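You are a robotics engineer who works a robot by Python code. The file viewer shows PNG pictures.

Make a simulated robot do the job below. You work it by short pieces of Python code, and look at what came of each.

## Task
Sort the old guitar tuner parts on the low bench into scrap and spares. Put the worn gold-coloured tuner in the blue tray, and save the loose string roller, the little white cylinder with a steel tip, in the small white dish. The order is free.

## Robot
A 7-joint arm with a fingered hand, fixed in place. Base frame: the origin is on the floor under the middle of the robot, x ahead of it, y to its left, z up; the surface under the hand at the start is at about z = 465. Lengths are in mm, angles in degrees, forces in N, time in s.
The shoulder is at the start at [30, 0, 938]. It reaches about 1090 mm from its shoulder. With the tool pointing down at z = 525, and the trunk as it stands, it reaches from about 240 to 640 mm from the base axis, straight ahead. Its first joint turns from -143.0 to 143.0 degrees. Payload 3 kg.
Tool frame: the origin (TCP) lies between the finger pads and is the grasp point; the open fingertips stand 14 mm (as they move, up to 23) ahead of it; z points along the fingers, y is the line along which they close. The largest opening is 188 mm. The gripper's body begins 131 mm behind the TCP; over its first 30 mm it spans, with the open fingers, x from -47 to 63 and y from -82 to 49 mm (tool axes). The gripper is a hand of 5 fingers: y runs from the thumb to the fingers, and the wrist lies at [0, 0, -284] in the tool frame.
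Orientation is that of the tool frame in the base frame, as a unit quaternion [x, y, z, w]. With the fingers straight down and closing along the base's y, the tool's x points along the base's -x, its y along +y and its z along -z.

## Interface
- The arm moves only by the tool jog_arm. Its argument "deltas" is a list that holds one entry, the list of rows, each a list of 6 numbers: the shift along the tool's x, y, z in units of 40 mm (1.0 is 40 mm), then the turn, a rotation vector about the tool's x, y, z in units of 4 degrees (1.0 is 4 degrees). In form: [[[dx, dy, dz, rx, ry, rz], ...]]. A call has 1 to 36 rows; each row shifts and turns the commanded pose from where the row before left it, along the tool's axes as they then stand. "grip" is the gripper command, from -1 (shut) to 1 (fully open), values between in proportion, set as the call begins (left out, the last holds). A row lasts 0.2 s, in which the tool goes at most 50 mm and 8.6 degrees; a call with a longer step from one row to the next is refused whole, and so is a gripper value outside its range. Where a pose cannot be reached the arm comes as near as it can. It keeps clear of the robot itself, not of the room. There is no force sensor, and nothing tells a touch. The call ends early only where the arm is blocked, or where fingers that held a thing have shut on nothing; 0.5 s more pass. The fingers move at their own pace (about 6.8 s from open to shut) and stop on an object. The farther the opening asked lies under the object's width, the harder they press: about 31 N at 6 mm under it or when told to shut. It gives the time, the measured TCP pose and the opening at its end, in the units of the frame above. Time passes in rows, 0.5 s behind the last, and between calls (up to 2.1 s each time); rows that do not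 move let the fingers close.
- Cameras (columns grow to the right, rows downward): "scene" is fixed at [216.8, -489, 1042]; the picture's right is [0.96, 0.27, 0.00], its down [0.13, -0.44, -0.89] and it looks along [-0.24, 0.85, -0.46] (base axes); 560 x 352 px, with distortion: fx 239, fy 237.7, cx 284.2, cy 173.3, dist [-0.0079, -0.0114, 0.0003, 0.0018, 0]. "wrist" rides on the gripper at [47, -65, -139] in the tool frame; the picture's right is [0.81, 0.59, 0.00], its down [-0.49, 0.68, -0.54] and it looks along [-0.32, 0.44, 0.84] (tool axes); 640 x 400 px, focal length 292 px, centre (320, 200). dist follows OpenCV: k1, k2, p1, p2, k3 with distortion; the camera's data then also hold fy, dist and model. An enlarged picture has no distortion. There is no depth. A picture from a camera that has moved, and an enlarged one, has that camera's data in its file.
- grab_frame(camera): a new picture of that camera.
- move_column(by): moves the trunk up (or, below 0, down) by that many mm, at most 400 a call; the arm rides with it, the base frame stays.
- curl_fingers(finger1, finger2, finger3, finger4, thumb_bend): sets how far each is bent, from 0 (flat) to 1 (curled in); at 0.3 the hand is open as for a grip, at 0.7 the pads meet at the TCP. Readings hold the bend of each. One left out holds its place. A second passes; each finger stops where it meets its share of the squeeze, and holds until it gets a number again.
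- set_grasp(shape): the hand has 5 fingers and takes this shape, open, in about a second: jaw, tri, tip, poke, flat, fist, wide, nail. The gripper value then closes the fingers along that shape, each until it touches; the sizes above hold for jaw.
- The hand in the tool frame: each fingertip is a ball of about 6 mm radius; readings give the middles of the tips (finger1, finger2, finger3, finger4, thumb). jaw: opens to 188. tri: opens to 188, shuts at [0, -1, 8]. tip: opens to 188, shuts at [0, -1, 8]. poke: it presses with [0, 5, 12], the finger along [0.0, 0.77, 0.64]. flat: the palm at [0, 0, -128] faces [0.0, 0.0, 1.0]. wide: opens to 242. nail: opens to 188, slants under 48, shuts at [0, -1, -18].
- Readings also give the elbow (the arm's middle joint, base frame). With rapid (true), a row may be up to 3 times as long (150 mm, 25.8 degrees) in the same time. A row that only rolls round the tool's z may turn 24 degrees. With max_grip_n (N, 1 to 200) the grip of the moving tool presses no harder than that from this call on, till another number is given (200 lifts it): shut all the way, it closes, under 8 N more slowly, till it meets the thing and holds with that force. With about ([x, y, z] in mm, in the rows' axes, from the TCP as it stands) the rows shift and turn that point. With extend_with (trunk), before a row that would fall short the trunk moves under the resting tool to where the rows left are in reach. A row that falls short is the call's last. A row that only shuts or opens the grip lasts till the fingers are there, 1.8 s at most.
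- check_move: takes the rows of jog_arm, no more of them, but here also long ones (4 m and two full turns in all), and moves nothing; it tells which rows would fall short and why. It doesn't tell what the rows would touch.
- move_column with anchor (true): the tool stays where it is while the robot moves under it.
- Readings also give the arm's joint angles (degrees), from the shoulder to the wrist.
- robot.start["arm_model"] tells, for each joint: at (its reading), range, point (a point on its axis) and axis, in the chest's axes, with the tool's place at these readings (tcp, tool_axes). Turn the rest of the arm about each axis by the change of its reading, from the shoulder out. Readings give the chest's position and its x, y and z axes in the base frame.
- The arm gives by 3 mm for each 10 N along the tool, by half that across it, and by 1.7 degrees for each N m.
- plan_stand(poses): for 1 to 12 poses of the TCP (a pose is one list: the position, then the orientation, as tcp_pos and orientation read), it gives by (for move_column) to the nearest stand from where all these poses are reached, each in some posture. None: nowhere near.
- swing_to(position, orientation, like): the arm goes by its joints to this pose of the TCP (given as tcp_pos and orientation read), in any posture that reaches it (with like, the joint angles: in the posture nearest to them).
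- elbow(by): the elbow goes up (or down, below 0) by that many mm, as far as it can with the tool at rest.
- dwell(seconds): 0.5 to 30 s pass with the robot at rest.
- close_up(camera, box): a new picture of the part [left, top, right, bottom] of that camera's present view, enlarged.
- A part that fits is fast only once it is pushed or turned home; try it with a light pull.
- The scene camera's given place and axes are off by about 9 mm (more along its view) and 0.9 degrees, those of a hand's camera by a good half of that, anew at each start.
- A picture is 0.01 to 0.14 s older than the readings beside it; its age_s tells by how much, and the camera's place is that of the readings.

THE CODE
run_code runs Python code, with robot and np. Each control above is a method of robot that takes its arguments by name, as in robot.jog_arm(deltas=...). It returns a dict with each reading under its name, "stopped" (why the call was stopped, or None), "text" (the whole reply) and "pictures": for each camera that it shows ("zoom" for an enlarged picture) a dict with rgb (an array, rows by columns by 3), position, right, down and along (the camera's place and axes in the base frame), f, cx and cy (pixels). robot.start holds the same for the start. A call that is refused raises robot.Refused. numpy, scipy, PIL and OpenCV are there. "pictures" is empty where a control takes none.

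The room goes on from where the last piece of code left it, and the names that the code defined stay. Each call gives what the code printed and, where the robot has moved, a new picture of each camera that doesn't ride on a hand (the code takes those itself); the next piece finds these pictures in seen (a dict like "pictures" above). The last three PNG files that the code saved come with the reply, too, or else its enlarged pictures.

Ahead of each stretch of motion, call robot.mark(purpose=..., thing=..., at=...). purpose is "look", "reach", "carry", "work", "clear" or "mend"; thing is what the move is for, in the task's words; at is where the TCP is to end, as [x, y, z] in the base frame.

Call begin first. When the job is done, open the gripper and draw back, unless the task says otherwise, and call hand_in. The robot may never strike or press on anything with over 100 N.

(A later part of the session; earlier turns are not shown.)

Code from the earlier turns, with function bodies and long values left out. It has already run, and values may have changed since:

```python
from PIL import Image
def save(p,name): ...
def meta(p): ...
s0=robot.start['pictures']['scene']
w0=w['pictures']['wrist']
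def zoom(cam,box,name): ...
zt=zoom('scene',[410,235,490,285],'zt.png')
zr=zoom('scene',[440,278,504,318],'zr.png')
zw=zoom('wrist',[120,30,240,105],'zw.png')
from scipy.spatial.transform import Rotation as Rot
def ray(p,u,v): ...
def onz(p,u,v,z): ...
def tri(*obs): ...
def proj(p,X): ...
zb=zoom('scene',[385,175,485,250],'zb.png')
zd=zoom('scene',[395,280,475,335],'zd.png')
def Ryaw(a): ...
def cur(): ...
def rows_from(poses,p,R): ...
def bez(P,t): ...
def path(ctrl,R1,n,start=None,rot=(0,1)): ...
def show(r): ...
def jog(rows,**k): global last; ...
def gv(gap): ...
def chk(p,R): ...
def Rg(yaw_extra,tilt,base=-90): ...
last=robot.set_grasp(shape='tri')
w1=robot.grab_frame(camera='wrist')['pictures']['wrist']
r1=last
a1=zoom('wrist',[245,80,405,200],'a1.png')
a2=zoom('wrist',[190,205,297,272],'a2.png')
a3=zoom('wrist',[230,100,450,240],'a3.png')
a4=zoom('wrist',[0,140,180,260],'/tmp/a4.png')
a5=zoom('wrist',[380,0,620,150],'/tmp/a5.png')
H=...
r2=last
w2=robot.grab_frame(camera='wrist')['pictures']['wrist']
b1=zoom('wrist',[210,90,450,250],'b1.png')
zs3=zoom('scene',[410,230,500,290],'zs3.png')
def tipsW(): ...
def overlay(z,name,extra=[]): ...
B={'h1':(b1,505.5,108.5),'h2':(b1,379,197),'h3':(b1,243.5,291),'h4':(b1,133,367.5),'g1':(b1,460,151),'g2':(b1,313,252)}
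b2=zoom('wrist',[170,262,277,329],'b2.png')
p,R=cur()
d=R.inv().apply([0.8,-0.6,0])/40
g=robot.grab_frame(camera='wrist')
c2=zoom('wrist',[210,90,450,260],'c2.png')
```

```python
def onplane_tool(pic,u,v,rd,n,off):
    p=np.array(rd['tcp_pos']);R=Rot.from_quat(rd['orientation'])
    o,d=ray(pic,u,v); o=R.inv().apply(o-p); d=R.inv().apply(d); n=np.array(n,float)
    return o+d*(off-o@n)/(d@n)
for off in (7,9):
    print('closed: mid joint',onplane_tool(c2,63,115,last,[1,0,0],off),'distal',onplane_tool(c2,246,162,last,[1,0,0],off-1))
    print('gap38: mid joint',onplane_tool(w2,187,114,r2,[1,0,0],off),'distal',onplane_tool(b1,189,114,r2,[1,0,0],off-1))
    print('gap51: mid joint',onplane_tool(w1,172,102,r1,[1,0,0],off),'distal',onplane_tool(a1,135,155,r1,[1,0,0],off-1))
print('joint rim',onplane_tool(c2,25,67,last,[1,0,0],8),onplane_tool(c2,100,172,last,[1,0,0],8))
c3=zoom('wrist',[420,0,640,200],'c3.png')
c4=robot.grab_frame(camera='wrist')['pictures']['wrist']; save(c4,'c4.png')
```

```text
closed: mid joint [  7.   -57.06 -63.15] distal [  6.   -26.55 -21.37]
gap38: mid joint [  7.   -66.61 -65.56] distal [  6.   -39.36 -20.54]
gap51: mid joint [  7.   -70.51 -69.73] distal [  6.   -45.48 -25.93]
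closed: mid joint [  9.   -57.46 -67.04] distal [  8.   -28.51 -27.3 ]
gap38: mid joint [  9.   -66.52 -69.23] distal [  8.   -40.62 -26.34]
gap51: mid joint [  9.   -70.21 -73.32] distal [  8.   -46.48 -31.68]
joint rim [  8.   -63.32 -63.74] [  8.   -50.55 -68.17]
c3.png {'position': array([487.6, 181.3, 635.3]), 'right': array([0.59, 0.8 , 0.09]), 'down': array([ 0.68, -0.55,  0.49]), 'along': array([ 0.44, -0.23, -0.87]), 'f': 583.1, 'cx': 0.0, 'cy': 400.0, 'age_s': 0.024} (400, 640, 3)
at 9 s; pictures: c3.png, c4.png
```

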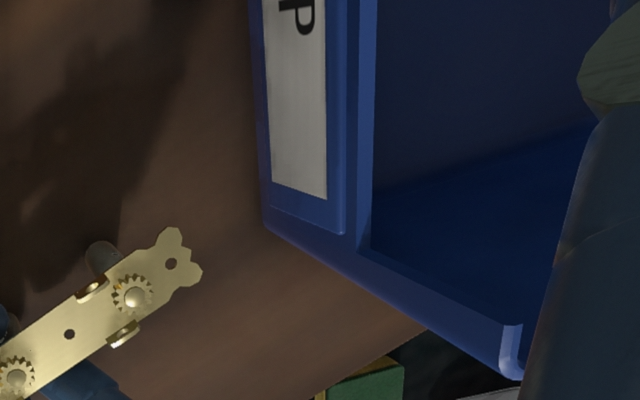

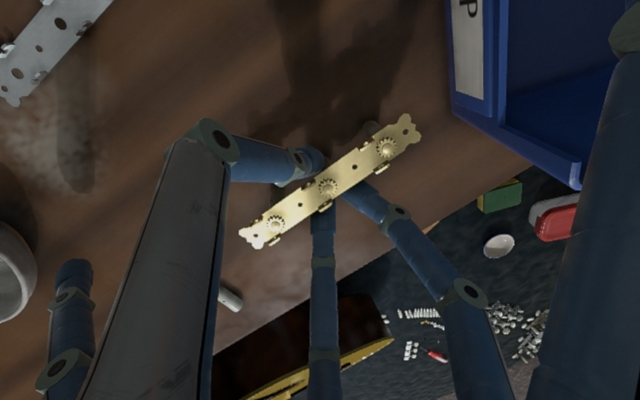

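```python
rg=last
robot.mark(purpose='carry',thing='worn gold-coloured tuner',at=[537,318,497])
RP=Rg(-19,6)
rows,poses=path([[552,150,580],[550,160,630],[538,290,620],[536.6,317.4,570]],RP,18,rot=(0.25,0.95))
for p,R in poses: print(p,end=' ')
t=robot.check_move(deltas=[rows])['text']; print(t)
assert t.startswith('every')
jog(rows)
r3=last
w3=robot.grab_frame(camera='wrist')['pictures']['wrist']; save(w3,'w3.png')
d1=zoom('wrist',[210,90,450,260],'d1.png')
zs6=zoom('scene',[380,165,500,250],'zs6.png'); overlay(zs6,'zs6.png')
```

```text
[551.61 150.88 496.32] [551.63 150.86 502.91] [551.64 150.99 513.24] [551.58 151.64 526.76] [551.39 153.52 542.86] [550.92 157.91 560.65] [550.   166.7  578.47] [548.53 181.23 593.44] [546.66 200.32 603.11] [544.68 221.3  607.42] [542.75 242.2  607.52] [541.   261.83 604.48] [539.49 279.3  599.13] [538.29 293.89 592.2 ] [537.42 305.   584.54] [536.9  312.34 577.31] [536.66 316.23 572.  ] [536.6 317.4 570. ] every row is in reach
fingertips at the last pose, as now bent (base frame): [[538.0, 460.0, 603.0], [548.0, 322.0, 562.0], [545.0, 306.0, 561.0], [449.0, 200.0, 573.0], [528.0, 321.0, 561.0]]
{'stopped': None, 'time': 13.5, 'tcp_pos': [537.4, 318.3, 569.0], 'orientation': [0.813, 0.58, 0.046, -0.03], 'finger_gap': 5.8, 'shape': 'tri', 'bend': [0.24, 0.69, 0.69, 0.24, 0.69], 'fingertips': [[102.9, -34.5, 5.4], [6.3, 8.1, 8.1], [-4.7, 5.4, 6.7], [-103.0, -33.7, 4.8], [-0.4, -8.0, 7.8]], 'joint angles': [-52.1, 31.5, 15.4, 8.1, 9.0, 16.6, 34.9], 'elbow': [383.1, 233.2, 1023.2]}
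d1.png {'position': array([484.3, 369.1, 711.8]), 'right': array([0.82, 0.57, 0.09]), 'down': array([ 0.46, -0.74,  0.49]), 'along': array([ 0.35, -0.36, -0.87]), 'f': 686.0, 'cx': 296.5, 'cy': 258.8, 'age_s': 0.029} (400, 640, 3)
zs6.png {'position': array([ 216.8, -489. , 1042. ]), 'right': array([0.96, 0.27, 0.  ]), 'down': array([ 0.13, -0.44, -0.89]), 'along': array([-0.24,  0.85, -0.46]), 'f': 965.5, 'cx': -354.6, 'cy': 34.3, 'age_s': 0.089} (350, 560, 3)
at 13 s; pictures: scene, w3.png, d1.png, zs6.png
```

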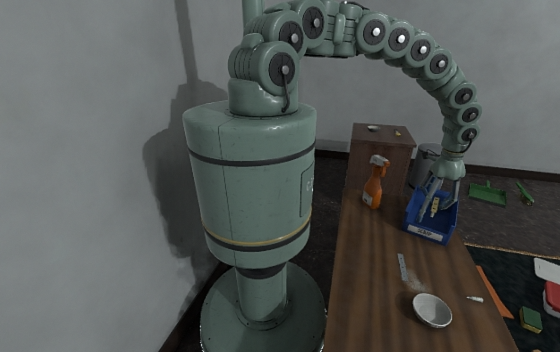

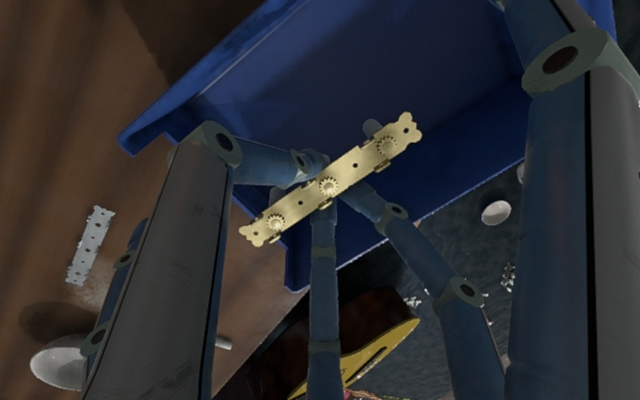

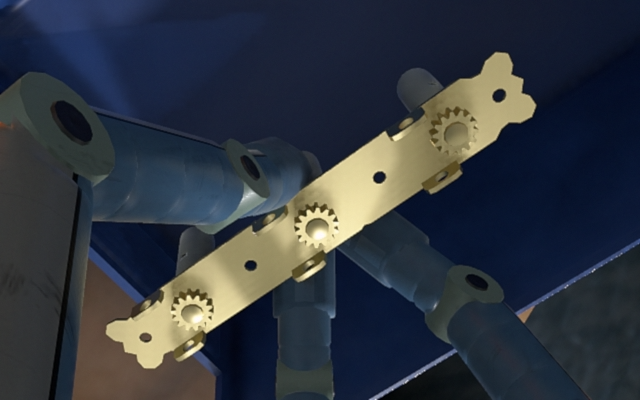

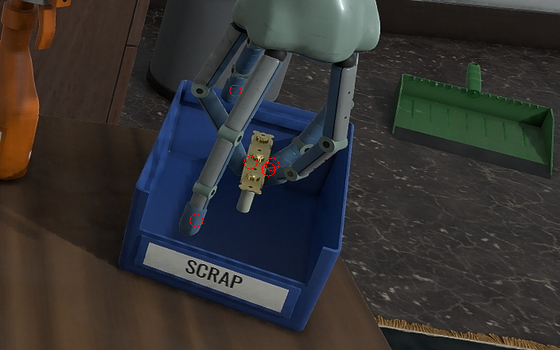

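```python
print(last['text'])
w4=robot.grab_frame(camera='wrist')['pictures']['wrist']; overlay(w4,'w4.png')
zs7=zoom('scene',[380,165,500,250],'zs7.png'); overlay(zs7,'zs7.png')
print(robot.check_move(deltas=[[[0]*6]])['text'])
d2=zoom('wrist',[90,60,450,300],'d2.png')
```

```text
time: 13.5
tcp_pos: [537.4, 318.3, 569.0]
orientation: [0.813, 0.58, 0.046, -0.03]
finger_gap: 5.8
shape: tri
bend: [0.24, 0.69, 0.69, 0.24, 0.69]
fingertips: [[102.9, -34.5, 5.4], [6.3, 8.1, 8.1], [-4.7, 5.4, 6.7], [-103.0, -33.7, 4.8], [-0.4, -8.0, 7.8]]
joint angles: [-52.1, 31.5, 15.4, 8.1, 9.0, 16.6, 34.9]
elbow: [383.1, 233.2, 1023.2]
joints allow a turn about the tool's z of: [140.0, -230.0]
trunk travel left (down, up): [-47.0, 443.0]
chest position: [0.5, 0.4, 1022.8]
chest axes: [[1.0, 0.0, -0.0001], [0.0, 1.0, 0.0001], [0.0001, -0.0001, 1.0]]
zs7.png {'position': array([ 216.8, -489. , 1042. ]), 'right': array([0.96, 0.27, 0.  ]), 'down': array([ 0.13, -0.44, -0.89]), 'along': array([-0.24,  0.85, -0.46]), 'f': 965.5, 'cx': -354.6, 'cy': 34.3, 'age_s': 0.089} (350, 560, 3)
every row is in reach
fingertips at the last pose, as now bent (base frame): [[538.0, 426.0, 575.0], [547.0, 321.0, 562.0], [541.0, 311.0, 561.0], [471.0, 232.0, 553.0], [529.0, 321.0, 562.0]]
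d2.png {'position': array([484.3, 369.1, 711.8]), 'right': array([0.82, 0.57, 0.09]), 'down': array([ 0.46, -0.74,  0.49]), 'along': array([ 0.35, -0.36, -0.87]), 'f': 485.9, 'cx': 403.3, 'cy': 233.3, 'age_s': 0.029} (400, 640, 3)
at 13 s; pictures: scene, w4.png, zs7.png, d2.png
```

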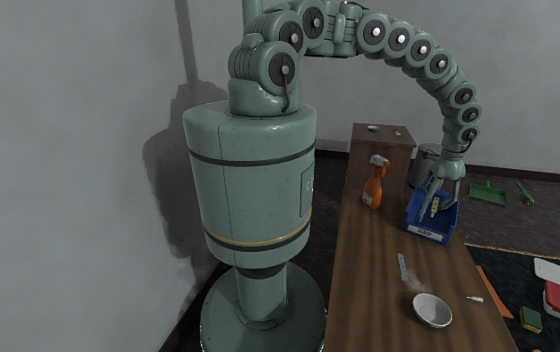

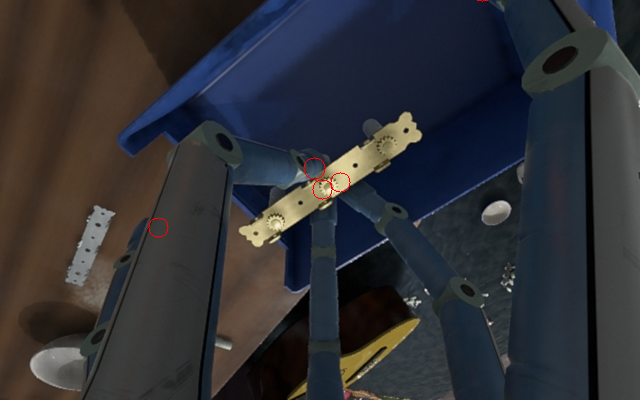

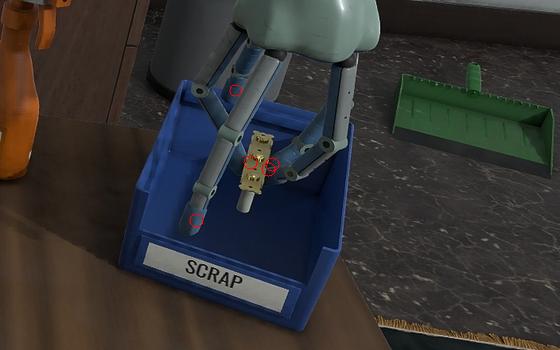

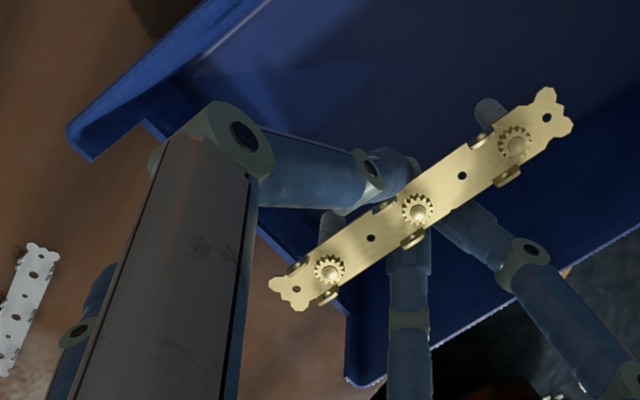

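```python
def bright(z,name,g=0.55):
    Image.fromarray((255*(z['rgb']/255.)**g).astype(np.uint8)).save(name)
e1=zoom('wrist',[100,90,228,170],'/tmp/e1.png'); e2=zoom('wrist',[230,210,390,310],'/tmp/e2.png'); e3=zoom('wrist',[230,0,640,256],'/tmp/e3.png')
bright(e1,'e1.png');bright(e2,'e2.png');bright(e3,'e3.png')
```

```text
/tmp/e1.png {'position': array([484.3, 369.1, 711.8]), 'right': array([0.82, 0.57, 0.09]), 'down': array([ 0.46, -0.74,  0.49]), 'along': array([ 0.35, -0.36, -0.87]), 'f': 1457.7, 'cx': 1100.0, 'cy': 550.0, 'age_s': 0.029} (400, 640, 3)
/tmp/e2.png {'position': array([484.3, 369.1, 711.8]), 'right': array([0.82, 0.57, 0.09]), 'down': array([ 0.46, -0.74,  0.49]), 'along': array([ 0.35, -0.36, -0.87]), 'f': 1166.2, 'cx': 360.0, 'cy': -40.0, 'age_s': 0.029} (400, 640, 3)
/tmp/e3.png {'position': array([484.3, 369.1, 711.8]), 'right': array([0.82, 0.57, 0.09]), 'down': array([ 0.46, -0.74,  0.49]), 'along': array([ 0.35, -0.36, -0.87]), 'f': 455.1, 'cx': 140.5, 'cy': 312.2, 'age_s': 0.029} (400, 640, 3)
at 13 s; pictures: e1.png, e2.png, e3.png
```

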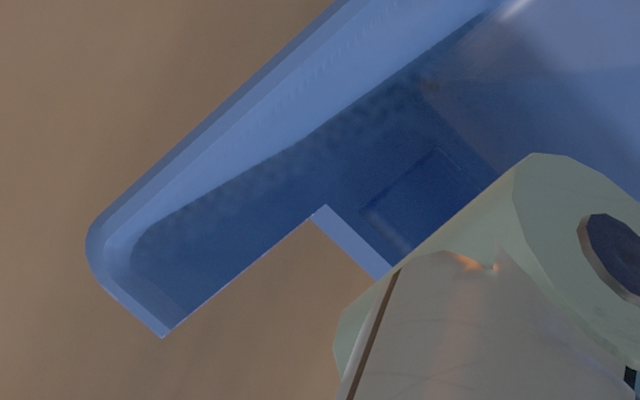

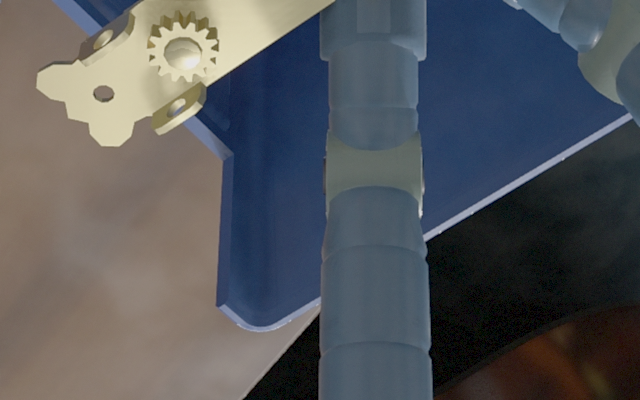

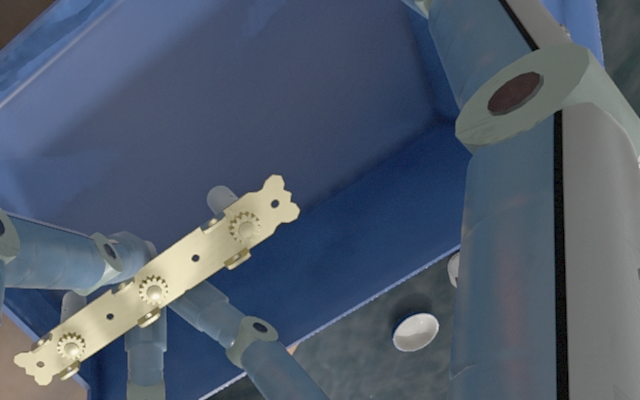

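```python
print('R post inner top (inside edge)',tri((e2,223,305),(a5,271,307)),tri((e2,223,305),(c3,521,324)))
print('lip R inner',tri((e2,233,155),(a5,181,262)),tri((e2,233,155),(c3,371,248)))
zt_=553; 
L0=onz(e1,163,338,zt_); R0_=onz(e2,217,306,zt_); print('posts',L0,R0_)
O=(L0+R0_)/2; et=(R0_-L0); et/=np.linalg.norm(et); es=np.array([-et[1],et[0],0]); print(O,et,np.degrees(np.arctan2(es[0],es[1])))
def st(P): return np.array([(P-O)@es,(P-O)@et,P[2]])
print('left wall inner',st(onz(e1,115,222,zt_)),st(onz(e1,352,0,zt_)),st(onz(e3,70,0,zt_)))
print('right wall inner',st(onz(e2,430,231,zt_)),st(onz(e2,628,115,zt_)),st(onz(e3,457,246,zt_)))
print('lip inner',st(onz(e1,326,205,511)),st(onz(e2,233,155,511)))
print('back outer',st(onz(e3,598,0,zt_)),st(onz(e3,603,60,zt_)),'ledge',st(onz(e3,563,15,zt_-10)))
print('back floor corner',st(onz(e3,440,118,472)))
print('tips',[st(t) for t in tipsW()], 'tcp',st(cur()[0]))
print('tuner ends',st(onz(d1,106,330,575)),st(onz(d1,155,368,575)),st(onz(d1,503,53,575)),st(onz(d1,537,105,575)))
```

```text
R post inner top (inside edge) (array([566.1 , 232.22, 557.57]), [0.2, 0.2]) (array([566.42, 231.92, 557.55]), [0.5, 0.5])
lip R inner (array([566.8 , 233.99, 516.21]), [0.0, 0.0]) (array([566.79, 234.47, 517.2 ]), [0.4, 0.4])
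posts [445.05 270.23 553.  ] [567.48 227.49 553.  ]
[506.27 248.86 553.  ] [ 0.94 -0.33  0.  ] 19.2438778584983
left wall inner [  6.93 -75.85 553.  ] [ 43.39 -76.14 553.  ] [109.25 -74.48 553.  ]
right wall inner [ 41.02  75.79 553.  ] [ 82.82  76.43 553.  ] [181.18  76.83 553.  ]
lip inner [  3.74 -65.1  511.  ] [  3.24  65.29 511.  ]
back outer [242.93  21.1  553.  ] [241.95  40.75 553.  ] ledge [240.52  23.49 543.  ]
back floor corner [232.76  67.79 472.  ]
tips [array([178.55, -28.45, 574.75]), array([ 83.01,  14.61, 561.68]), array([ 71.91,  11.95, 561.85]), array([-26.17, -26.7 , 552.79]), array([ 76.25,  -1.46, 561.17])] tcp [ 75.83   6.5  569.  ]
tuner ends [ 23.46  -2.61 575.  ] [ 24.62  13.28 575.  ] [131.12  -2.12 575.  ] [132.   12.1 575. ]
at 13 s; pictures: none, as the robot has not moved
```

```python
p,R=cur()
tgt=p-4.5*es; tgt[2]=496.5
robot.mark(purpose='carry',thing='worn gold-coloured tuner',at=[float(x) for x in tgt])
rows,poses=path([[tgt[0],tgt[1],545],tgt],R,10)
t=robot.check_move(deltas=[rows])['text']; print(t)
assert t.startswith('every')
jog(rows)
f1=zoom('wrist',[210,90,450,260],'f1.png'); bright(f1,'f1.png',0.7)
w5=robot.grab_frame(camera='wrist')['pictures']['wrist']; bright(w5,'w5.png',0.7)
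zs8=zoom('scene',[380,180,490,255],'zs8.png')
```

```text
every row is in reach
fingertips at the last pose, as now bent (base frame): [[537.0, 421.0, 503.0], [545.0, 317.0, 489.0], [540.0, 307.0, 489.0], [470.0, 228.0, 480.0], [528.0, 316.0, 490.0]]
{'stopped': None, 'time': 16.0, 'tcp_pos': [535.4, 313.6, 497.2], 'orientation': [0.813, 0.58, 0.045, -0.028], 'finger_gap': 7.0, 'shape': 'tri', 'bend': [0.24, 0.69, 0.7, 0.25, 0.68], 'fingertips': [[102.9, -34.5, 5.4], [4.8, 7.0, 7.3], [-3.4, 6.8, 7.6], [-103.2, -32.9, 5.3], [-0.4, -8.0, 7.8]], 'joint angles': [-40.7, 35.4, 7.2, 6.0, 11.1, 15.4, 38.6], 'elbow': [391.2, 222.1, 959.1]}
f1.png {'position': array([483.8, 364.4, 639.4]), 'right': array([0.82, 0.57, 0.09]), 'down': array([ 0.46, -0.74,  0.49]), 'along': array([ 0.35, -0.36, -0.86]), 'f': 686.0, 'cx': 296.5, 'cy': 258.8, 'age_s': 0.031} (400, 640, 3)
zs8.png {'position': array([ 216.8, -489. , 1042. ]), 'right': array([0.96, 0.27, 0.  ]), 'down': array([ 0.13, -0.44, -0.89]), 'along': array([-0.24,  0.85, -0.46]), 'f': 1094.9, 'cx': -415.8, 'cy': -31.0, 'age_s': 0.058} (350, 560, 3)
at 16 s; pictures: scene, f1.png, w5.png, zs8.png
```

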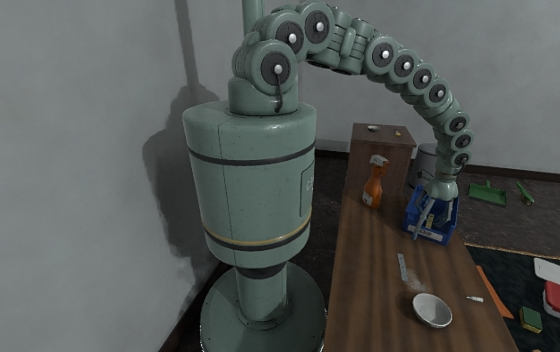

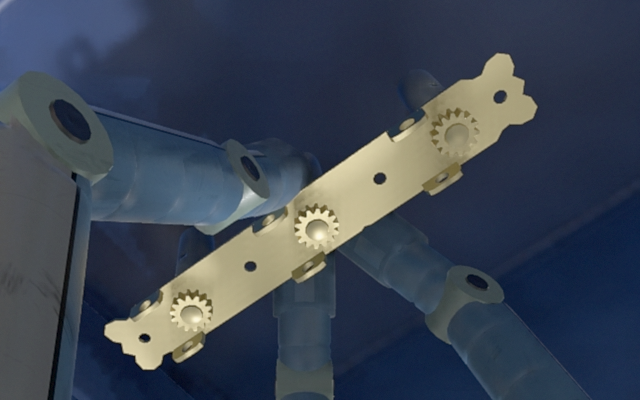

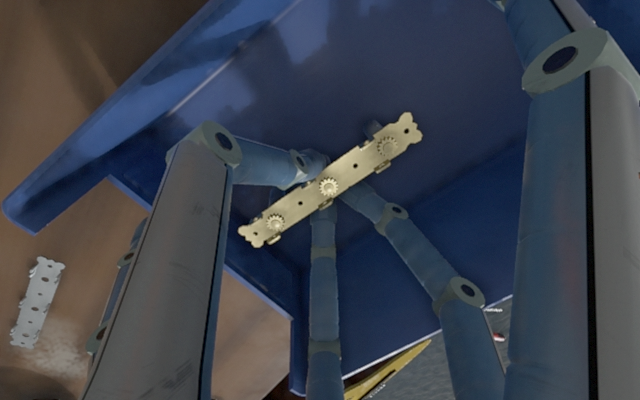

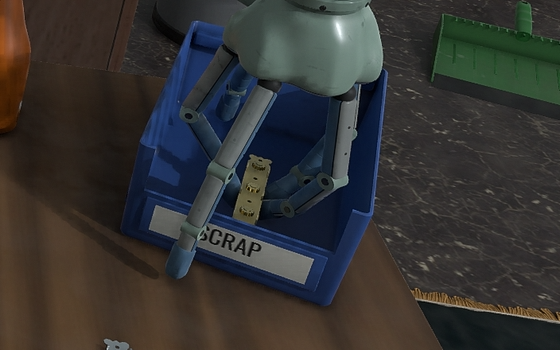

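```python
def stretch(z,name,hi=70):
    Image.fromarray(np.clip(z['rgb'].astype(float)*255/hi,0,255).astype(np.uint8)).save(name)
f2=zoom('wrist',[320,85,427,152],'/tmp/f2.png'); stretch(f2,'f2.png',80)
f3=zoom('wrist',[225,170,332,237],'/tmp/f3.png'); stretch(f3,'f3.png',80)
zs9=zoom('scene',[385,175,485,250],'zs9.png')
```

```text
/tmp/f2.png {'position': array([483.8, 364.4, 639.4]), 'right': array([0.82, 0.57, 0.09]), 'down': array([ 0.46, -0.74,  0.49]), 'along': array([ 0.35, -0.36, -0.86]), 'f': 1740.6, 'cx': 0.6, 'cy': 686.6, 'age_s': 0.031} (400, 640, 3)
/tmp/f3.png {'position': array([483.8, 364.4, 639.4]), 'right': array([0.82, 0.57, 0.09]), 'down': array([ 0.46, -0.74,  0.49]), 'along': array([ 0.35, -0.36, -0.86]), 'f': 1740.6, 'cx': 567.8, 'cy': 179.1, 'age_s': 0.031} (400, 640, 3)
zs9.png {'position': array([ 216.8, -489. , 1042. ]), 'right': array([0.96, 0.27, 0.  ]), 'down': array([ 0.13, -0.44, -0.89]), 'along': array([-0.24,  0.85, -0.46]), 'f': 1097.4, 'cx': -416.6, 'cy': -7.9, 'age_s': 0.058} (350, 560, 3)
at 16 s; pictures: f3.png, f3.png, zs9.png
```

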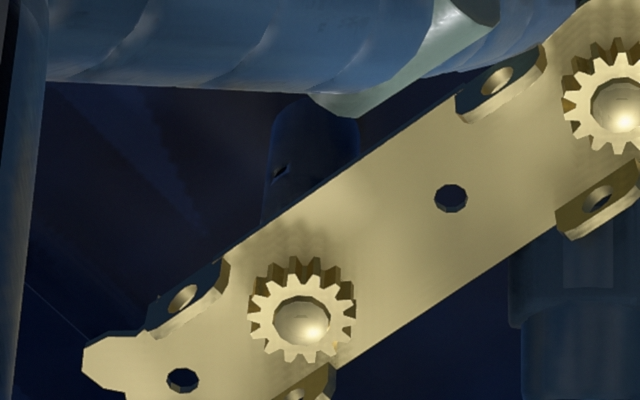

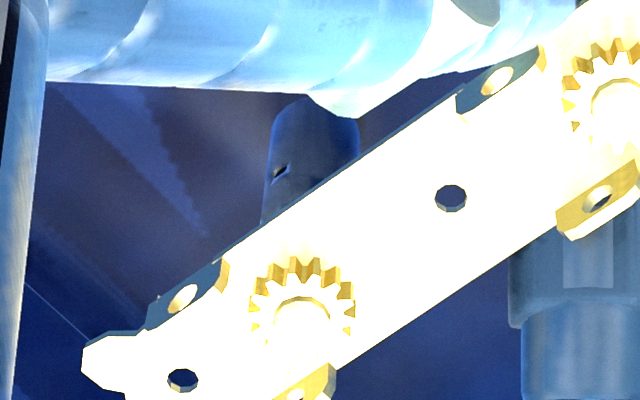

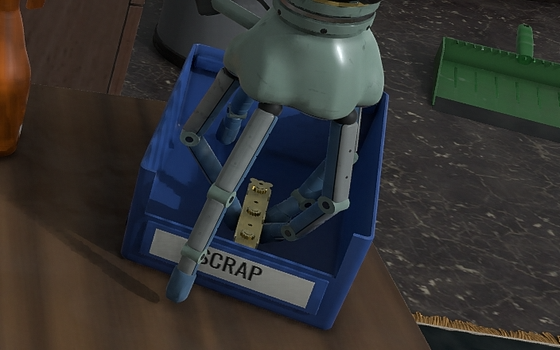

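```python
p,R=cur()
robot.mark(purpose='clear',thing='worn gold-coloured tuner',at=[float(p[0]),float(p[1]),600])
d=R.inv().apply([0,0,-0.7])/40
jog([[float(x) for x in d]+[0,0,0]]+[[0]*6]*4,grip=gv(37))
w6=robot.grab_frame(camera='wrist')['pictures']['wrist']; bright(w6,'w6.png',0.7)
zs10=zoom('scene',[385,175,485,250],'zs10.png')
```

```text
{'stopped': None, 'time': 18.1, 'tcp_pos': [536.0, 312.9, 495.3], 'orientation': [0.813, 0.58, 0.045, -0.028], 'finger_gap': 37.2, 'shape': 'tri', 'bend': [0.0, 0.62, 0.62, 0.0, 0.62], 'fingertips': [[138.6, -44.7, -18.1], [13.9, 20.7, 7.8], [-13.2, 20.0, 6.6], [-138.8, -45.0, -19.1], [0.2, -24.8, 7.0]], 'joint angles': [-40.5, 35.4, 7.2, 5.9, 11.2, 15.4, 38.5], 'elbow': [394.0, 222.0, 958.4]}
zs10.png {'position': array([ 216.8, -489. , 1042. ]), 'right': array([0.96, 0.27, 0.  ]), 'down': array([ 0.13, -0.44, -0.89]), 'along': array([-0.24,  0.85, -0.46]), 'f': 1097.4, 'cx': -416.6, 'cy': -7.9, 'age_s': 0.077} (350, 560, 3)
at 18 s; pictures: scene, w6.png, zs10.png
```

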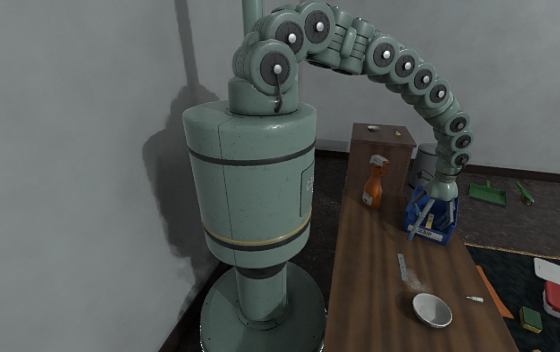

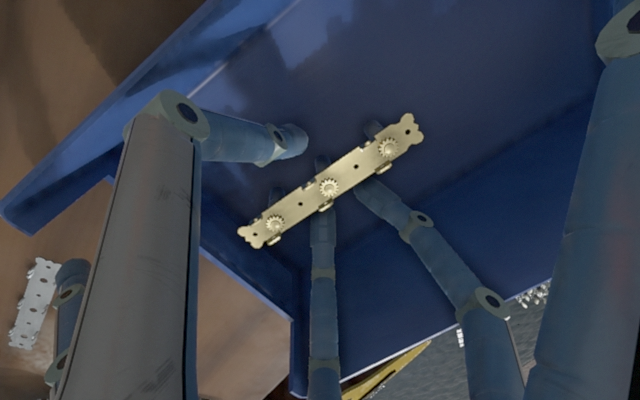

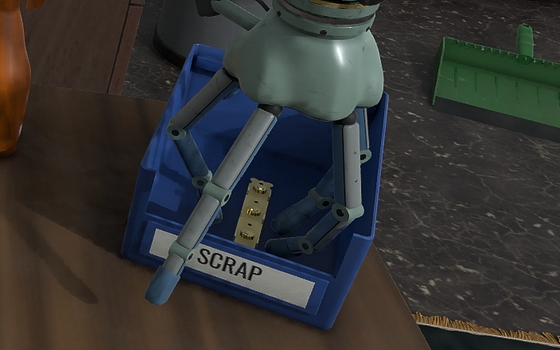

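```python
p,R=cur()
e=p-22*es+np.array([0,0,110.])
robot.mark(purpose='clear',thing='worn gold-coloured tuner',at=[float(x) for x in e])
rows,poses=path([p-2*es+np.array([0,0,75.]),e],R,9)
jog(rows)
robot.mark(purpose='reach',thing='loose string roller',at=[592,31,468])
last=robot.set_grasp(shape='nail'); show(last)
w7=robot.grab_frame(camera='wrist')['pictures']['wrist']; bright(w7,'w7.png',0.7)
print('roller hole',tri((a2,327,232),(b2,317,238)),'tip',tri((a2,239,133),(b2,202,121)))
for z in (470,475): print(onz(b2,202,121,z),onz(b2,262,166,z),onz(b2,410,269,z), onz(a2,285,174,z),onz(a2,396,270,z))
```

```text
{'stopped': None, 'time': 20.4, 'tcp_pos': [529.1, 293.5, 605.2], 'orientation': [0.814, 0.579, 0.045, -0.03], 'finger_gap': 37.2, 'shape': 'tri', 'bend': [0.0, 0.62, 0.62, 0.0, 0.62], 'fingertips': [[138.6, -44.7, -18.1], [13.9, 20.7, 7.8], [-13.2, 20.0, 6.6], [-136.5, -45.2, -17.5], [0.2, -24.8, 7.0]], 'joint angles': [-40.3, 27.3, 9.5, 13.2, 3.1, 13.5, 38.2], 'elbow': [400.6, 205.3, 1080.2]}
{'stopped': None, 'time': 21.3, 'tcp_pos': [529.0, 293.6, 605.2], 'orientation': [0.814, 0.579, 0.044, -0.03], 'finger_gap': 174.5, 'shape': 'nail', 'bend': [0.0, 0.3, 0.3, 0.0, 0.33], 'fingertips': [[138.6, -44.7, -18.1], [58.2, 80.1, 8.0], [-58.0, 80.1, 7.7], [-136.5, -45.2, -17.5], [0.7, -100.2, 8.6]], 'joint angles': [-40.3, 27.3, 9.5, 13.2, 3.1, 13.6, 38.2], 'elbow': [400.6, 205.3, 1080.2]}
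roller hole (array([591.88,  31.31, 475.24]), [0.7, 0.7]) tip (array([571.49,  30.92, 470.13]), [0.7, 0.7])
[572.27  31.05 470.  ] [582.37  30.84 470.  ] [608.1   31.34 470.  ] [581.08  30.54 470.  ] [606.79  30.86 470.  ]
[569.68  35.67 475.  ] [579.48  35.46 475.  ] [604.43  35.95 475.  ] [578.93  33.71 475.  ] [604.08  34.02 475.  ]
at 21 s; pictures: scene, w7.png
```

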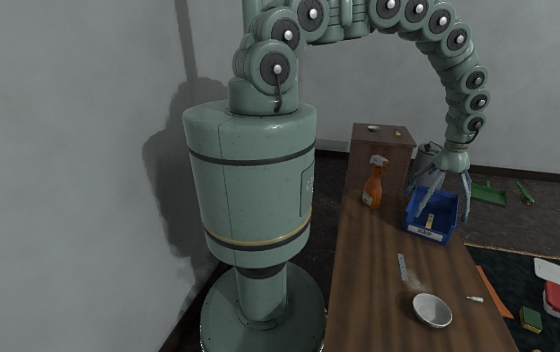

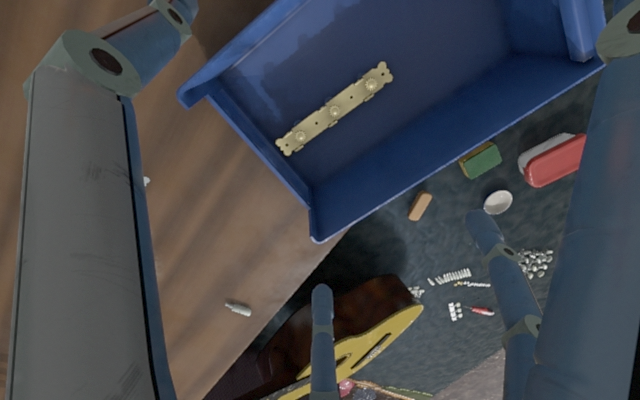

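```python
RR=Ryaw(-179.5)
rows,poses=path([[565,170,615],[592,34,610],[592,33,505]],RR,28,rot=(0,0.85))
t=robot.check_move(deltas=[rows])['text']; print(t)
assert t.startswith('every')
jog(rows,grip=gv(22))
r4=last
w8=robot.grab_frame(camera='wrist')['pictures']['wrist']; save(w8,'w8.png')
g1=zoom('wrist',[230,110,430,250],'/tmp/g1.png'); overlay(g1,'g1.png')
zs11=zoom('scene',[420,240,548,320],'/tmp/zs11.png'); overlay(zs11,'zs11.png'); print(tipsW())
save(w8,'w8.png'); overlay(g1,'g1.png'); overlay(zs11,'zs11.png')
```

```text
every row is in reach
fingertips at the last pose, as now bent (base frame): [[729.0, 78.0, 524.0], [652.0, -49.0, 498.0], [534.0, -50.0, 498.0], [454.0, 75.0, 523.0], [591.0, 135.0, 499.0]]
{'stopped': None, 'time': 27.6, 'tcp_pos': [591.3, 30.9, 506.3], 'orientation': [1.0, 0.007, 0.001, 0.0], 'finger_gap': 21.6, 'shape': 'nail', 'bend': [0.0, 0.71, 0.71, 0.0, 0.54], 'fingertips': [[138.6, -44.7, -18.1], [9.9, 14.4, -18.5], [-11.0, 13.8, -18.0], [-137.9, -44.0, -17.0], [0.2, -16.7, -19.0]], 'joint angles': [-18.0, 34.4, 9.8, 7.0, 5.7, 16.5, 84.5], 'elbow': [451.9, 41.5, 975.1]}
/tmp/g1.png {'position': array([638. ,  96.3, 643.2]), 'right': array([ 0.82, -0.58,  0.  ]), 'down': array([-0.49, -0.68,  0.54]), 'along': array([-0.31, -0.45, -0.84]), 'f': 833.0, 'cx': 291.4, 'cy': 257.1, 'age_s': 0.02} (400, 640, 3)
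/tmp/zs11.png {'position': array([ 216.8, -489. , 1042. ]), 'right': array([0.96, 0.27, 0.  ]), 'down': array([ 0.13, -0.44, -0.89]), 'along': array([-0.24,  0.85, -0.46]), 'f': 962.4, 'cx': -547.8, 'cy': -270.9, 'age_s': 0.08} (350, 560, 3)
[[729.22  77.54 524.68]
 [601.36  16.64 524.82]
 [580.46  16.95 524.28]
 [452.76  72.96 523.02]
 [591.23  47.6  525.3 ]]
at 28 s; pictures: scene, w8.png, g1.png, zs11.png
```

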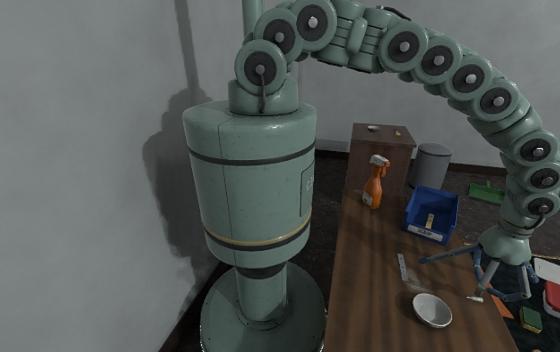

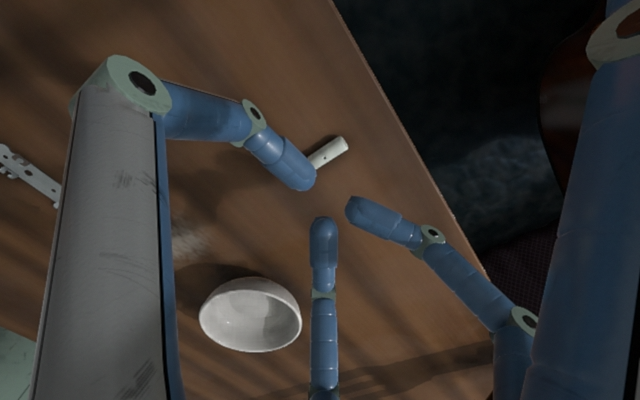

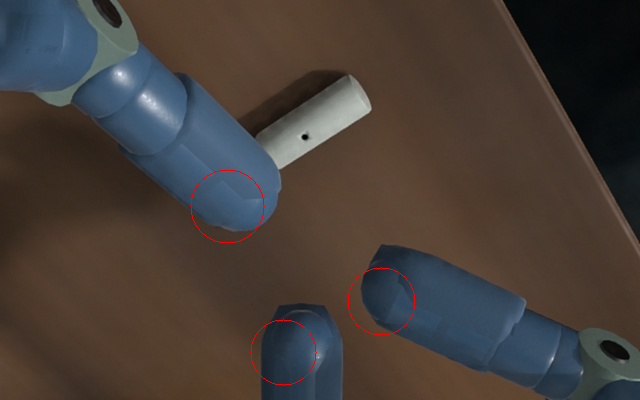

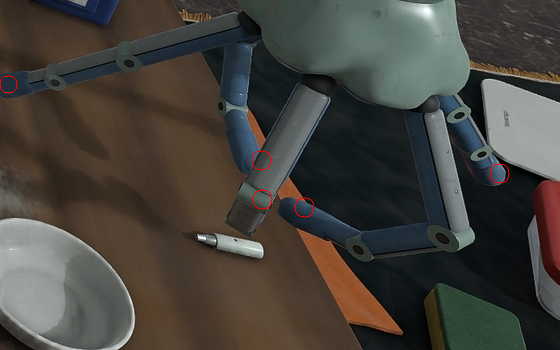

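```python
from scipy.optimize import least_squares
pairs=[(w0,robot.start),(w1,r1),(w2,r2),(c4,rg),(w3,r3),(w8,r4)]
Ps=[];Rs=[]
for pic,rd in pairs:
    p=np.array(rd['tcp_pos']);R=Rot.from_quat(rd['orientation'])
    Ps.append(R.inv().apply(pic['position']-p)); Rs.append(R.inv()*Rot.from_matrix(np.c_[pic['right'],pic['down'],pic['along']]))
print(np.array(Ps)); Pc=np.mean(Ps,0); Rc=Rot.concatenate(Rs).mean(); print(Pc,[ (Rc.inv()*r).as_rotvec(degrees=True) for r in Rs]); 
np.set_printoptions(precision=3); print(Rc.as_matrix().T); np.set_printoptions(precision=2)
g2=zoom('wrist',[275,120,382,187],'g2.png')
g3=zoom('wrist',[180,265,324,355],'g3.png')
print('hole',tri((a2,327,232),(b2,317,238),(g1,305,137)))
for z in (468,470,472,475): print(z,onz(g1,268,152,z),onz(g1,361,93,z))
```

```text
[[  47.23  -65.61 -137.2 ]
 [  44.91  -64.84 -137.76]
 [  46.38  -64.81 -137.73]
 [  45.    -64.7  -137.02]
 [  46.23  -66.09 -138.88]
 [  47.88  -64.74 -136.81]]
[  46.27  -65.13 -137.57] [array([ 0.1 , -0.01, -0.02]), array([-0.06, -0.09, -0.12]), array([-0.08,  0.04, -0.03]), array([0.12, 0.08, 0.04]), array([-0.08, -0.08, -0.01]), array([0.01, 0.06, 0.14])]
[[ 0.808  0.589 -0.   ]
 [-0.493  0.677 -0.546]
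 [-0.321  0.442  0.838]]
g2.png {'position': array([638. ,  96.3, 643.2]), 'right': array([ 0.82, -0.58,  0.  ]), 'down': array([-0.49, -0.68,  0.54]), 'along': array([-0.31, -0.45, -0.84]), 'f': 1740.6, 'cx': 269.3, 'cy': 477.6, 'age_s': 0.02} (400, 640, 3)
g3.png {'position': array([638. ,  96.3, 643.2]), 'right': array([ 0.82, -0.58,  0.  ]), 'down': array([-0.49, -0.68,  0.54]), 'along': array([-0.31, -0.45, -0.84]), 'f': 1295.8, 'cx': 622.2, 'cy': -288.9, 'age_s': 0.02} (400, 640, 3)
hole (array([594.45,  28.38, 470.93]), [1.1, 0.9, 0.8])
468 [585.12  29.86 468.  ] [610.52  29.53 468.  ]
470 [585.72  30.62 470.  ] [610.83  30.29 470.  ]
472 [586.33  31.37 472.  ] [611.15  31.05 472.  ]
475 [587.23  32.51 475.  ] [611.62  32.2  475.  ]
at 28 s; pictures: g2.png, g3.png
```

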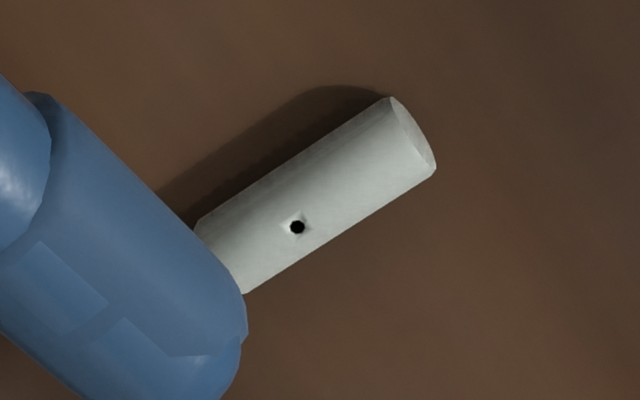

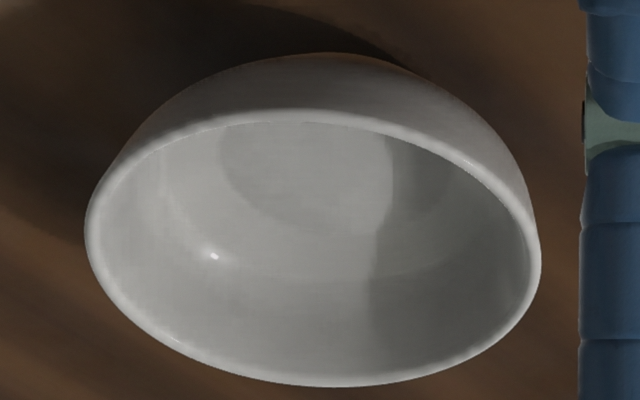

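```python
# views: id -> (reference picture, readings)
V={'w0':(w0,robot.start),'w1':(w1,r1),'w2':(w2,r2),'c':(c4,rg),'w3':(w3,r3),'w8':(w8,r4)}
Pc=np.array([47,-65,-138.5])
def toolpose(pic,rd):
    p=np.array(rd['tcp_pos']);R=Rot.from_quat(rd['orientation'])
    R2=Rot.from_matrix(np.c_[pic['right'],pic['down'],pic['along']])*Rc.inv(); p2=pic['position']-R2.apply(Pc)
    return (p+p2)/2,Rot.concatenate([R,R2]).mean()
TP={k:toolpose(*v) for k,v in V.items()}
obs={
'h1':[('s',zt,232,67),('w0',zw,358,305),('w1',a1,513.5,82),('w2',b1,505.5,108.5)],
'h2':[('s',zt,251,112),('w0',zw,264.5,205.5),('w1',a1,394,168),('w2',b1,379,197)],
'h3':[('s',zt,276,168.5),('w1',a1,262,262.5),('w2',b1,243.5,291)],
'h4':[('s',zt,300.5,224),('w1',a1,152,342),('w2',b1,133,367.5)],
'rh':[('s',zr,311,169.5),('w1',a2,327,232),('w2',b2,317,238),('w8',g2,297,227)],
'rt':[('s',zr,232,162),('w1',a2,239,133),('w2',b2,202,121)],
'post':[('s',zb,354,234),('w1',a5,271,307),('c',c3,521,324),('w3',e2,223,305)],
'lip':[('w1',a5,181,262),('c',c3,371,248),('w3',e2,233,155)],
}
rims=[('s',zd,[(139,130),(158,94),(200,82),(260,95),(321,132),(366,184),(382,235)]),
      ('w8',g3,[(84,235),(100,287),(160,344),(240,377),(330,387),(420,378),(500,341),(541,265),(300,108),(400,123),(200,121)]),
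      ('w1',a4,[(0,311),(80,353),(190,376),(260,368)])]
keys=list(obs); vk=list(V)
def cams(x):
    C={}
    Rs_=Rot.from_rotvec(x[3:6],degrees=True)*Rot.from_matrix(np.c_[s0['right'],s0['down'],s0['along']]); C['s']=(s0['position']+x[:3],Rs_)
    Pw=Pc+x[6:9]; Rw=Rot.from_rotvec(x[9:12],degrees=True)*Rc
    for i,k in enumerate(vk):
        d=x[12+6*i:18+6*i]; p,R=TP[k]; R=Rot.from_rotvec(d[3:],degrees=True)*R; p=p+d[:3]
        C[k]=(p+R.apply(Pw),R*Rw)
    C['tool']=(Pw,Rw)
    return C
def pj(C,pic,X):
    v=C[1].inv().apply(X-C[0]); return np.array([pic['cx']+pic['f']*v[0]/v[2],pic['cy']+pic['f']*v[1]/v[2]])
def ry(C,pic,u,v): return C[0],C[1].apply([(u-pic['cx'])/pic['f'],(v-pic['cy'])/pic['f'],1])
def oz(C,pic,u,v,z):
    o,d=ry(C,pic,u,v); return o+d*(z-o[2])/d[2]
n0=12+6*len(vk)
def res(x):
    C=cams(x); r=list(x[:3]/6)+list(x[3:6]/0.55)+list(x[6:9]/3)+list(x[9:12]/0.3)
    for i in range(len(vk)): r+=list(x[12+6*i:15+6*i]/0.5)+list(x[15+6*i:18+6*i]/0.08)
    for j,k in enumerate(keys):
        X=x[n0+3*j:n0+3*j+3]
        for c,pic,u,v in obs[k]: r+=list((pj(C[c],pic,X)-[u,v])/1.5)
    D=x[-4:]
    for c,pic,pts in rims:
        for u,v in pts: r.append((np.linalg.norm(oz(C[c],pic,u,v,D[2])[:2]-D[:2])-D[3])/1.0)
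    # finger centre planes
    n3=np.array([0.809,0.588,0]); 
    for pic,u,v,rr in [(a3,272,350,[-18,25,7]),(b1,303,340,[-16,22,4]),(g1,302,370,[-12,16.5,-19])]:
        r.append((pj(C['tool'],pic,np.array(rr)-n3*(n3@rr))[0]-u)/2.5)
    # plate level
    zs=[x[n0+3*j+2] for j in range(4)]; r+=list((np.array(zs)-np.mean(zs))/0.2)
    return np.array(r)
x0=np.r_[np.zeros(n0),np.concatenate([tri(*[o[1:] for o in obs[k]])[0] for k in keys]),[465,-43,490,42]]
S=least_squares(res,x0); x=S.x; cov=np.linalg.inv(S.jac.T@S.jac); sd=np.sqrt(np.diag(cov))
print('chi2',2*S.cost,len(S.fun)-len(x)); print('scene',x[:6],'wrist',x[6:12],sd[6:12])
for j,k in enumerate(keys): print(k,x[n0+3*j:n0+3*j+3],sd[n0+3*j:n0+3*j+3])
print('dish',x[-4:],sd[-4:]); CC=cams(x)
for z in (469,470,471): print('roller ends',oz(CC['w8'],g2,220,258,z),oz(CC['w8'],g2,413,133,z),oz(CC['w2'],b2,262,166,z),oz(CC['w2'],b2,410,269,z))
print('dia',np.linalg.norm(np.array([391,97])-[435,170])/g2['f']*((oz(CC['w8'],g2,413,133,470)-CC['w8'][0])@CC['w8'][1].apply([0,0,1])))
print('tcp now',TP['w8'][0]+x[12+30:15+30])
```

```text
chi2 17.411418736885263 57
scene [-0.27 -6.09  5.18  0.43 -0.11 -0.11] wrist [-3.38  0.3   0.62 -0.34  0.   -0.18] [0.58 0.72 2.61 0.14 0.14 0.18]
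h1 [552.06 198.22 500.55] [0.55 0.54 2.72]
h2 [552.18 168.76 500.55] [0.52 0.5  2.72]
h3 [552.16 133.89 500.57] [0.5  0.5  2.72]
h4 [552.23 102.53 500.58] [0.48 0.54 2.71]
rh [592.56  30.48 477.32] [0.45 0.57 2.72]
rt [572.07  30.68 472.87] [0.47 0.61 2.75]
post [567.28 229.8  557.75] [0.56 0.61 2.61]
lip [567.9  231.95 517.28] [0.57 0.61 2.66]
dish [462.15 -49.96 497.33  42.61] [0.84 0.9  2.71 0.38]
roller ends [581.39  28.98 469.  ] [606.72  29.   469.  ] [584.37  26.88 469.  ] [610.39  27.29 469.  ]
roller ends [581.7   29.37 470.  ] [606.88  29.39 470.  ] [583.78  27.81 470.  ] [609.65  28.22 470.  ]
roller ends [582.    29.75 471.  ] [607.04  29.77 471.  ] [583.2   28.74 471.  ] [608.9   29.14 471.  ]
dia 8.993849980213458
tcp now [591.7   31.04 505.4 ]
at 28 s; pictures: none, as the robot has not moved
```

```python
print('thumb distal',onplane_tool(w8,253,113,r4,[1,0,0],9),'mid',onplane_tool(w8,142,82,r4,[1,0,0],10))
pnow=TP['w8'][0]+x[42:45]; Rnow=TP['w8'][1]
robot.mark(purpose='reach',thing='loose string roller',at=[593.5,29.4,452.5])
rows,poses=path([[593.5,29.4,485],[593.5,29.4,457]],Ryaw(-179.7),8,start=(pnow,Rnow))
t=robot.check_move(deltas=[rows])['text']; print(t)
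assert t.startswith('every')
jog(rows); r5=last
w9=robot.grab_frame(camera='wrist')['pictures']['wrist']
h1=zoom('wrist',[240,130,400,240],'/tmp/h1.png')
zs12=zoom('scene',[440,275,510,320],'/tmp/zs12.png')
zs13=zoom('scene',[390,255,454,295],'/tmp/zs13.png')
save(h1,'h1.png');save(zs12,'zs12.png');save(zs13,'zs13.png'); print(tipsW())
```

```text
thumb distal [  9.   -53.36 -28.05] mid [ 10.   -76.59 -71.25]
would fall short: row 7 (row 7: joint 2 at its end (1 is at the shoulder); short by 4.0 mm and 0.0 degrees; no clear posture reaches the last pose from here; it does with the tool turned by [11.0, -11.0, 0.0] degrees about the base axes; with extend_with the robot looks for a place from which the rows are in reach)
fingertips at the last pose, as now bent (base frame): [[732.0, 75.0, 475.0], [604.0, 16.0, 475.0], [584.0, 16.0, 475.0], [457.0, 74.0, 475.0], [594.0, 47.0, 476.0]]
Traceback (most recent call last):
  File "code28", line 7, in <module>
    assert t.startswith('every')
           ~~~~~~~~~~~~^^^^^^^^^
AssertionError
at 28 s; pictures: scene
```

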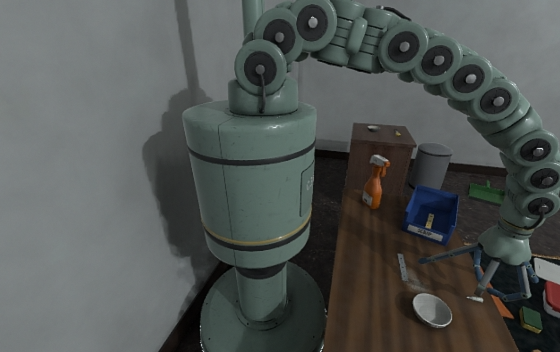

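```python
robot.mark(purpose='reach',thing='loose string roller',at=[593.5,29.4,452.5])
last=robot.move_column(by=-35); show(last)
p,R=cur(); pe=(p+pnow+np.array([0,0,-35.]))/2; print(p,pe)
assert np.linalg.norm(p-pe)<2.5
rows,poses=path([[593.5,29.4,466],[593.5,29.4,457]],Ryaw(-179.7),4,start=(pe,Rnow))
t=robot.check_move(deltas=[rows+[[0,0,0.15,0,0,0]]])['text']; print(t)
assert t.startswith('every')
jog(rows); r5=last
w9=robot.grab_frame(camera='wrist')['pictures']['wrist']
h1=zoom('wrist',[240,130,400,240],'h1.png')
zs12=zoom('scene',[440,275,510,320],'zs12.png')
zs13=zoom('scene',[390,255,454,295],'zs13.png')
print(tipsW())
```

```text
{'stopped': None, 'time': 28.7, 'tcp_pos': [591.9, 31.5, 472.0], 'orientation': [1.0, 0.007, 0.001, 0.0], 'finger_gap': 21.6, 'shape': 'nail', 'bend': [0.0, 0.71, 0.71, 0.0, 0.54], 'fingertips': [[138.6, -44.7, -18.1], [9.9, 14.4, -18.5], [-11.0, 13.8, -18.0], [-137.9, -44.0, -17.0], [0.2, -16.7, -19.0]], 'joint angles': [-18.1, 34.4, 9.9, 7.0, 5.9, 16.5, 84.3], 'elbow': [451.8, 43.5, 939.4]}
[591.9  31.5 472. ] [591.8   31.27 471.2 ]
every row is in reach
fingertips at the last pose, as now bent (base frame): [[731.0, 75.0, 468.0], [604.0, 16.0, 469.0], [584.0, 16.0, 469.0], [456.0, 73.0, 468.0], [593.0, 47.0, 470.0]]
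{'stopped': None, 'time': 29.8, 'tcp_pos': [594.2, 31.1, 456.7], 'orientation': [1.0, 0.002, 0.001, 0.0], 'finger_gap': 21.6, 'shape': 'nail', 'bend': [0.0, 0.71, 0.71, 0.0, 0.54], 'fingertips': [[138.6, -44.7, -18.1], [9.9, 14.4, -18.5], [-11.0, 13.8, -18.0], [-137.9, -44.0, -17.0], [0.2, -16.7, -19.0]], 'joint angles': [-17.6, 35.8, 9.5, 5.5, 7.2, 17.2, 84.9], 'elbow': [452.3, 41.2, 919.5]}
h1.png {'position': array([641. ,  93.3, 595.2]), 'right': array([ 0.81, -0.59,  0.  ]), 'down': array([-0.49, -0.68,  0.55]), 'along': array([-0.32, -0.44, -0.84]), 'f': 1060.2, 'cx': 320.0, 'cy': 254.5, 'age_s': 0.029} (400, 640, 3)
zs12.png {'position': array([ 216.8, -489. , 1042. ]), 'right': array([0.96, 0.27, 0.  ]), 'down': array([ 0.13, -0.44, -0.89]), 'along': array([-0.24,  0.85, -0.46]), 'f': 1719.1, 'cx': -1115.9, 'cy': -740.1, 'age_s': 0.056} (350, 560, 3)
zs13.png {'position': array([ 216.8, -489. , 1042. ]), 'right': array([0.96, 0.27, 0.  ]), 'down': array([ 0.13, -0.44, -0.89]), 'along': array([-0.24,  0.85, -0.46]), 'f': 2025.5, 'cx': -894.1, 'cy': -697.1, 'age_s': 0.056} (350, 560, 3)
[[732.58  76.35 475.08]
 [604.12  16.74 475.22]
 [583.22  17.26 474.68]
 [456.09  74.55 473.42]
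 [594.3   47.8  475.7 ]]
at 30 s; pictures: scene, h1.png, zs12.png, zs13.png
```

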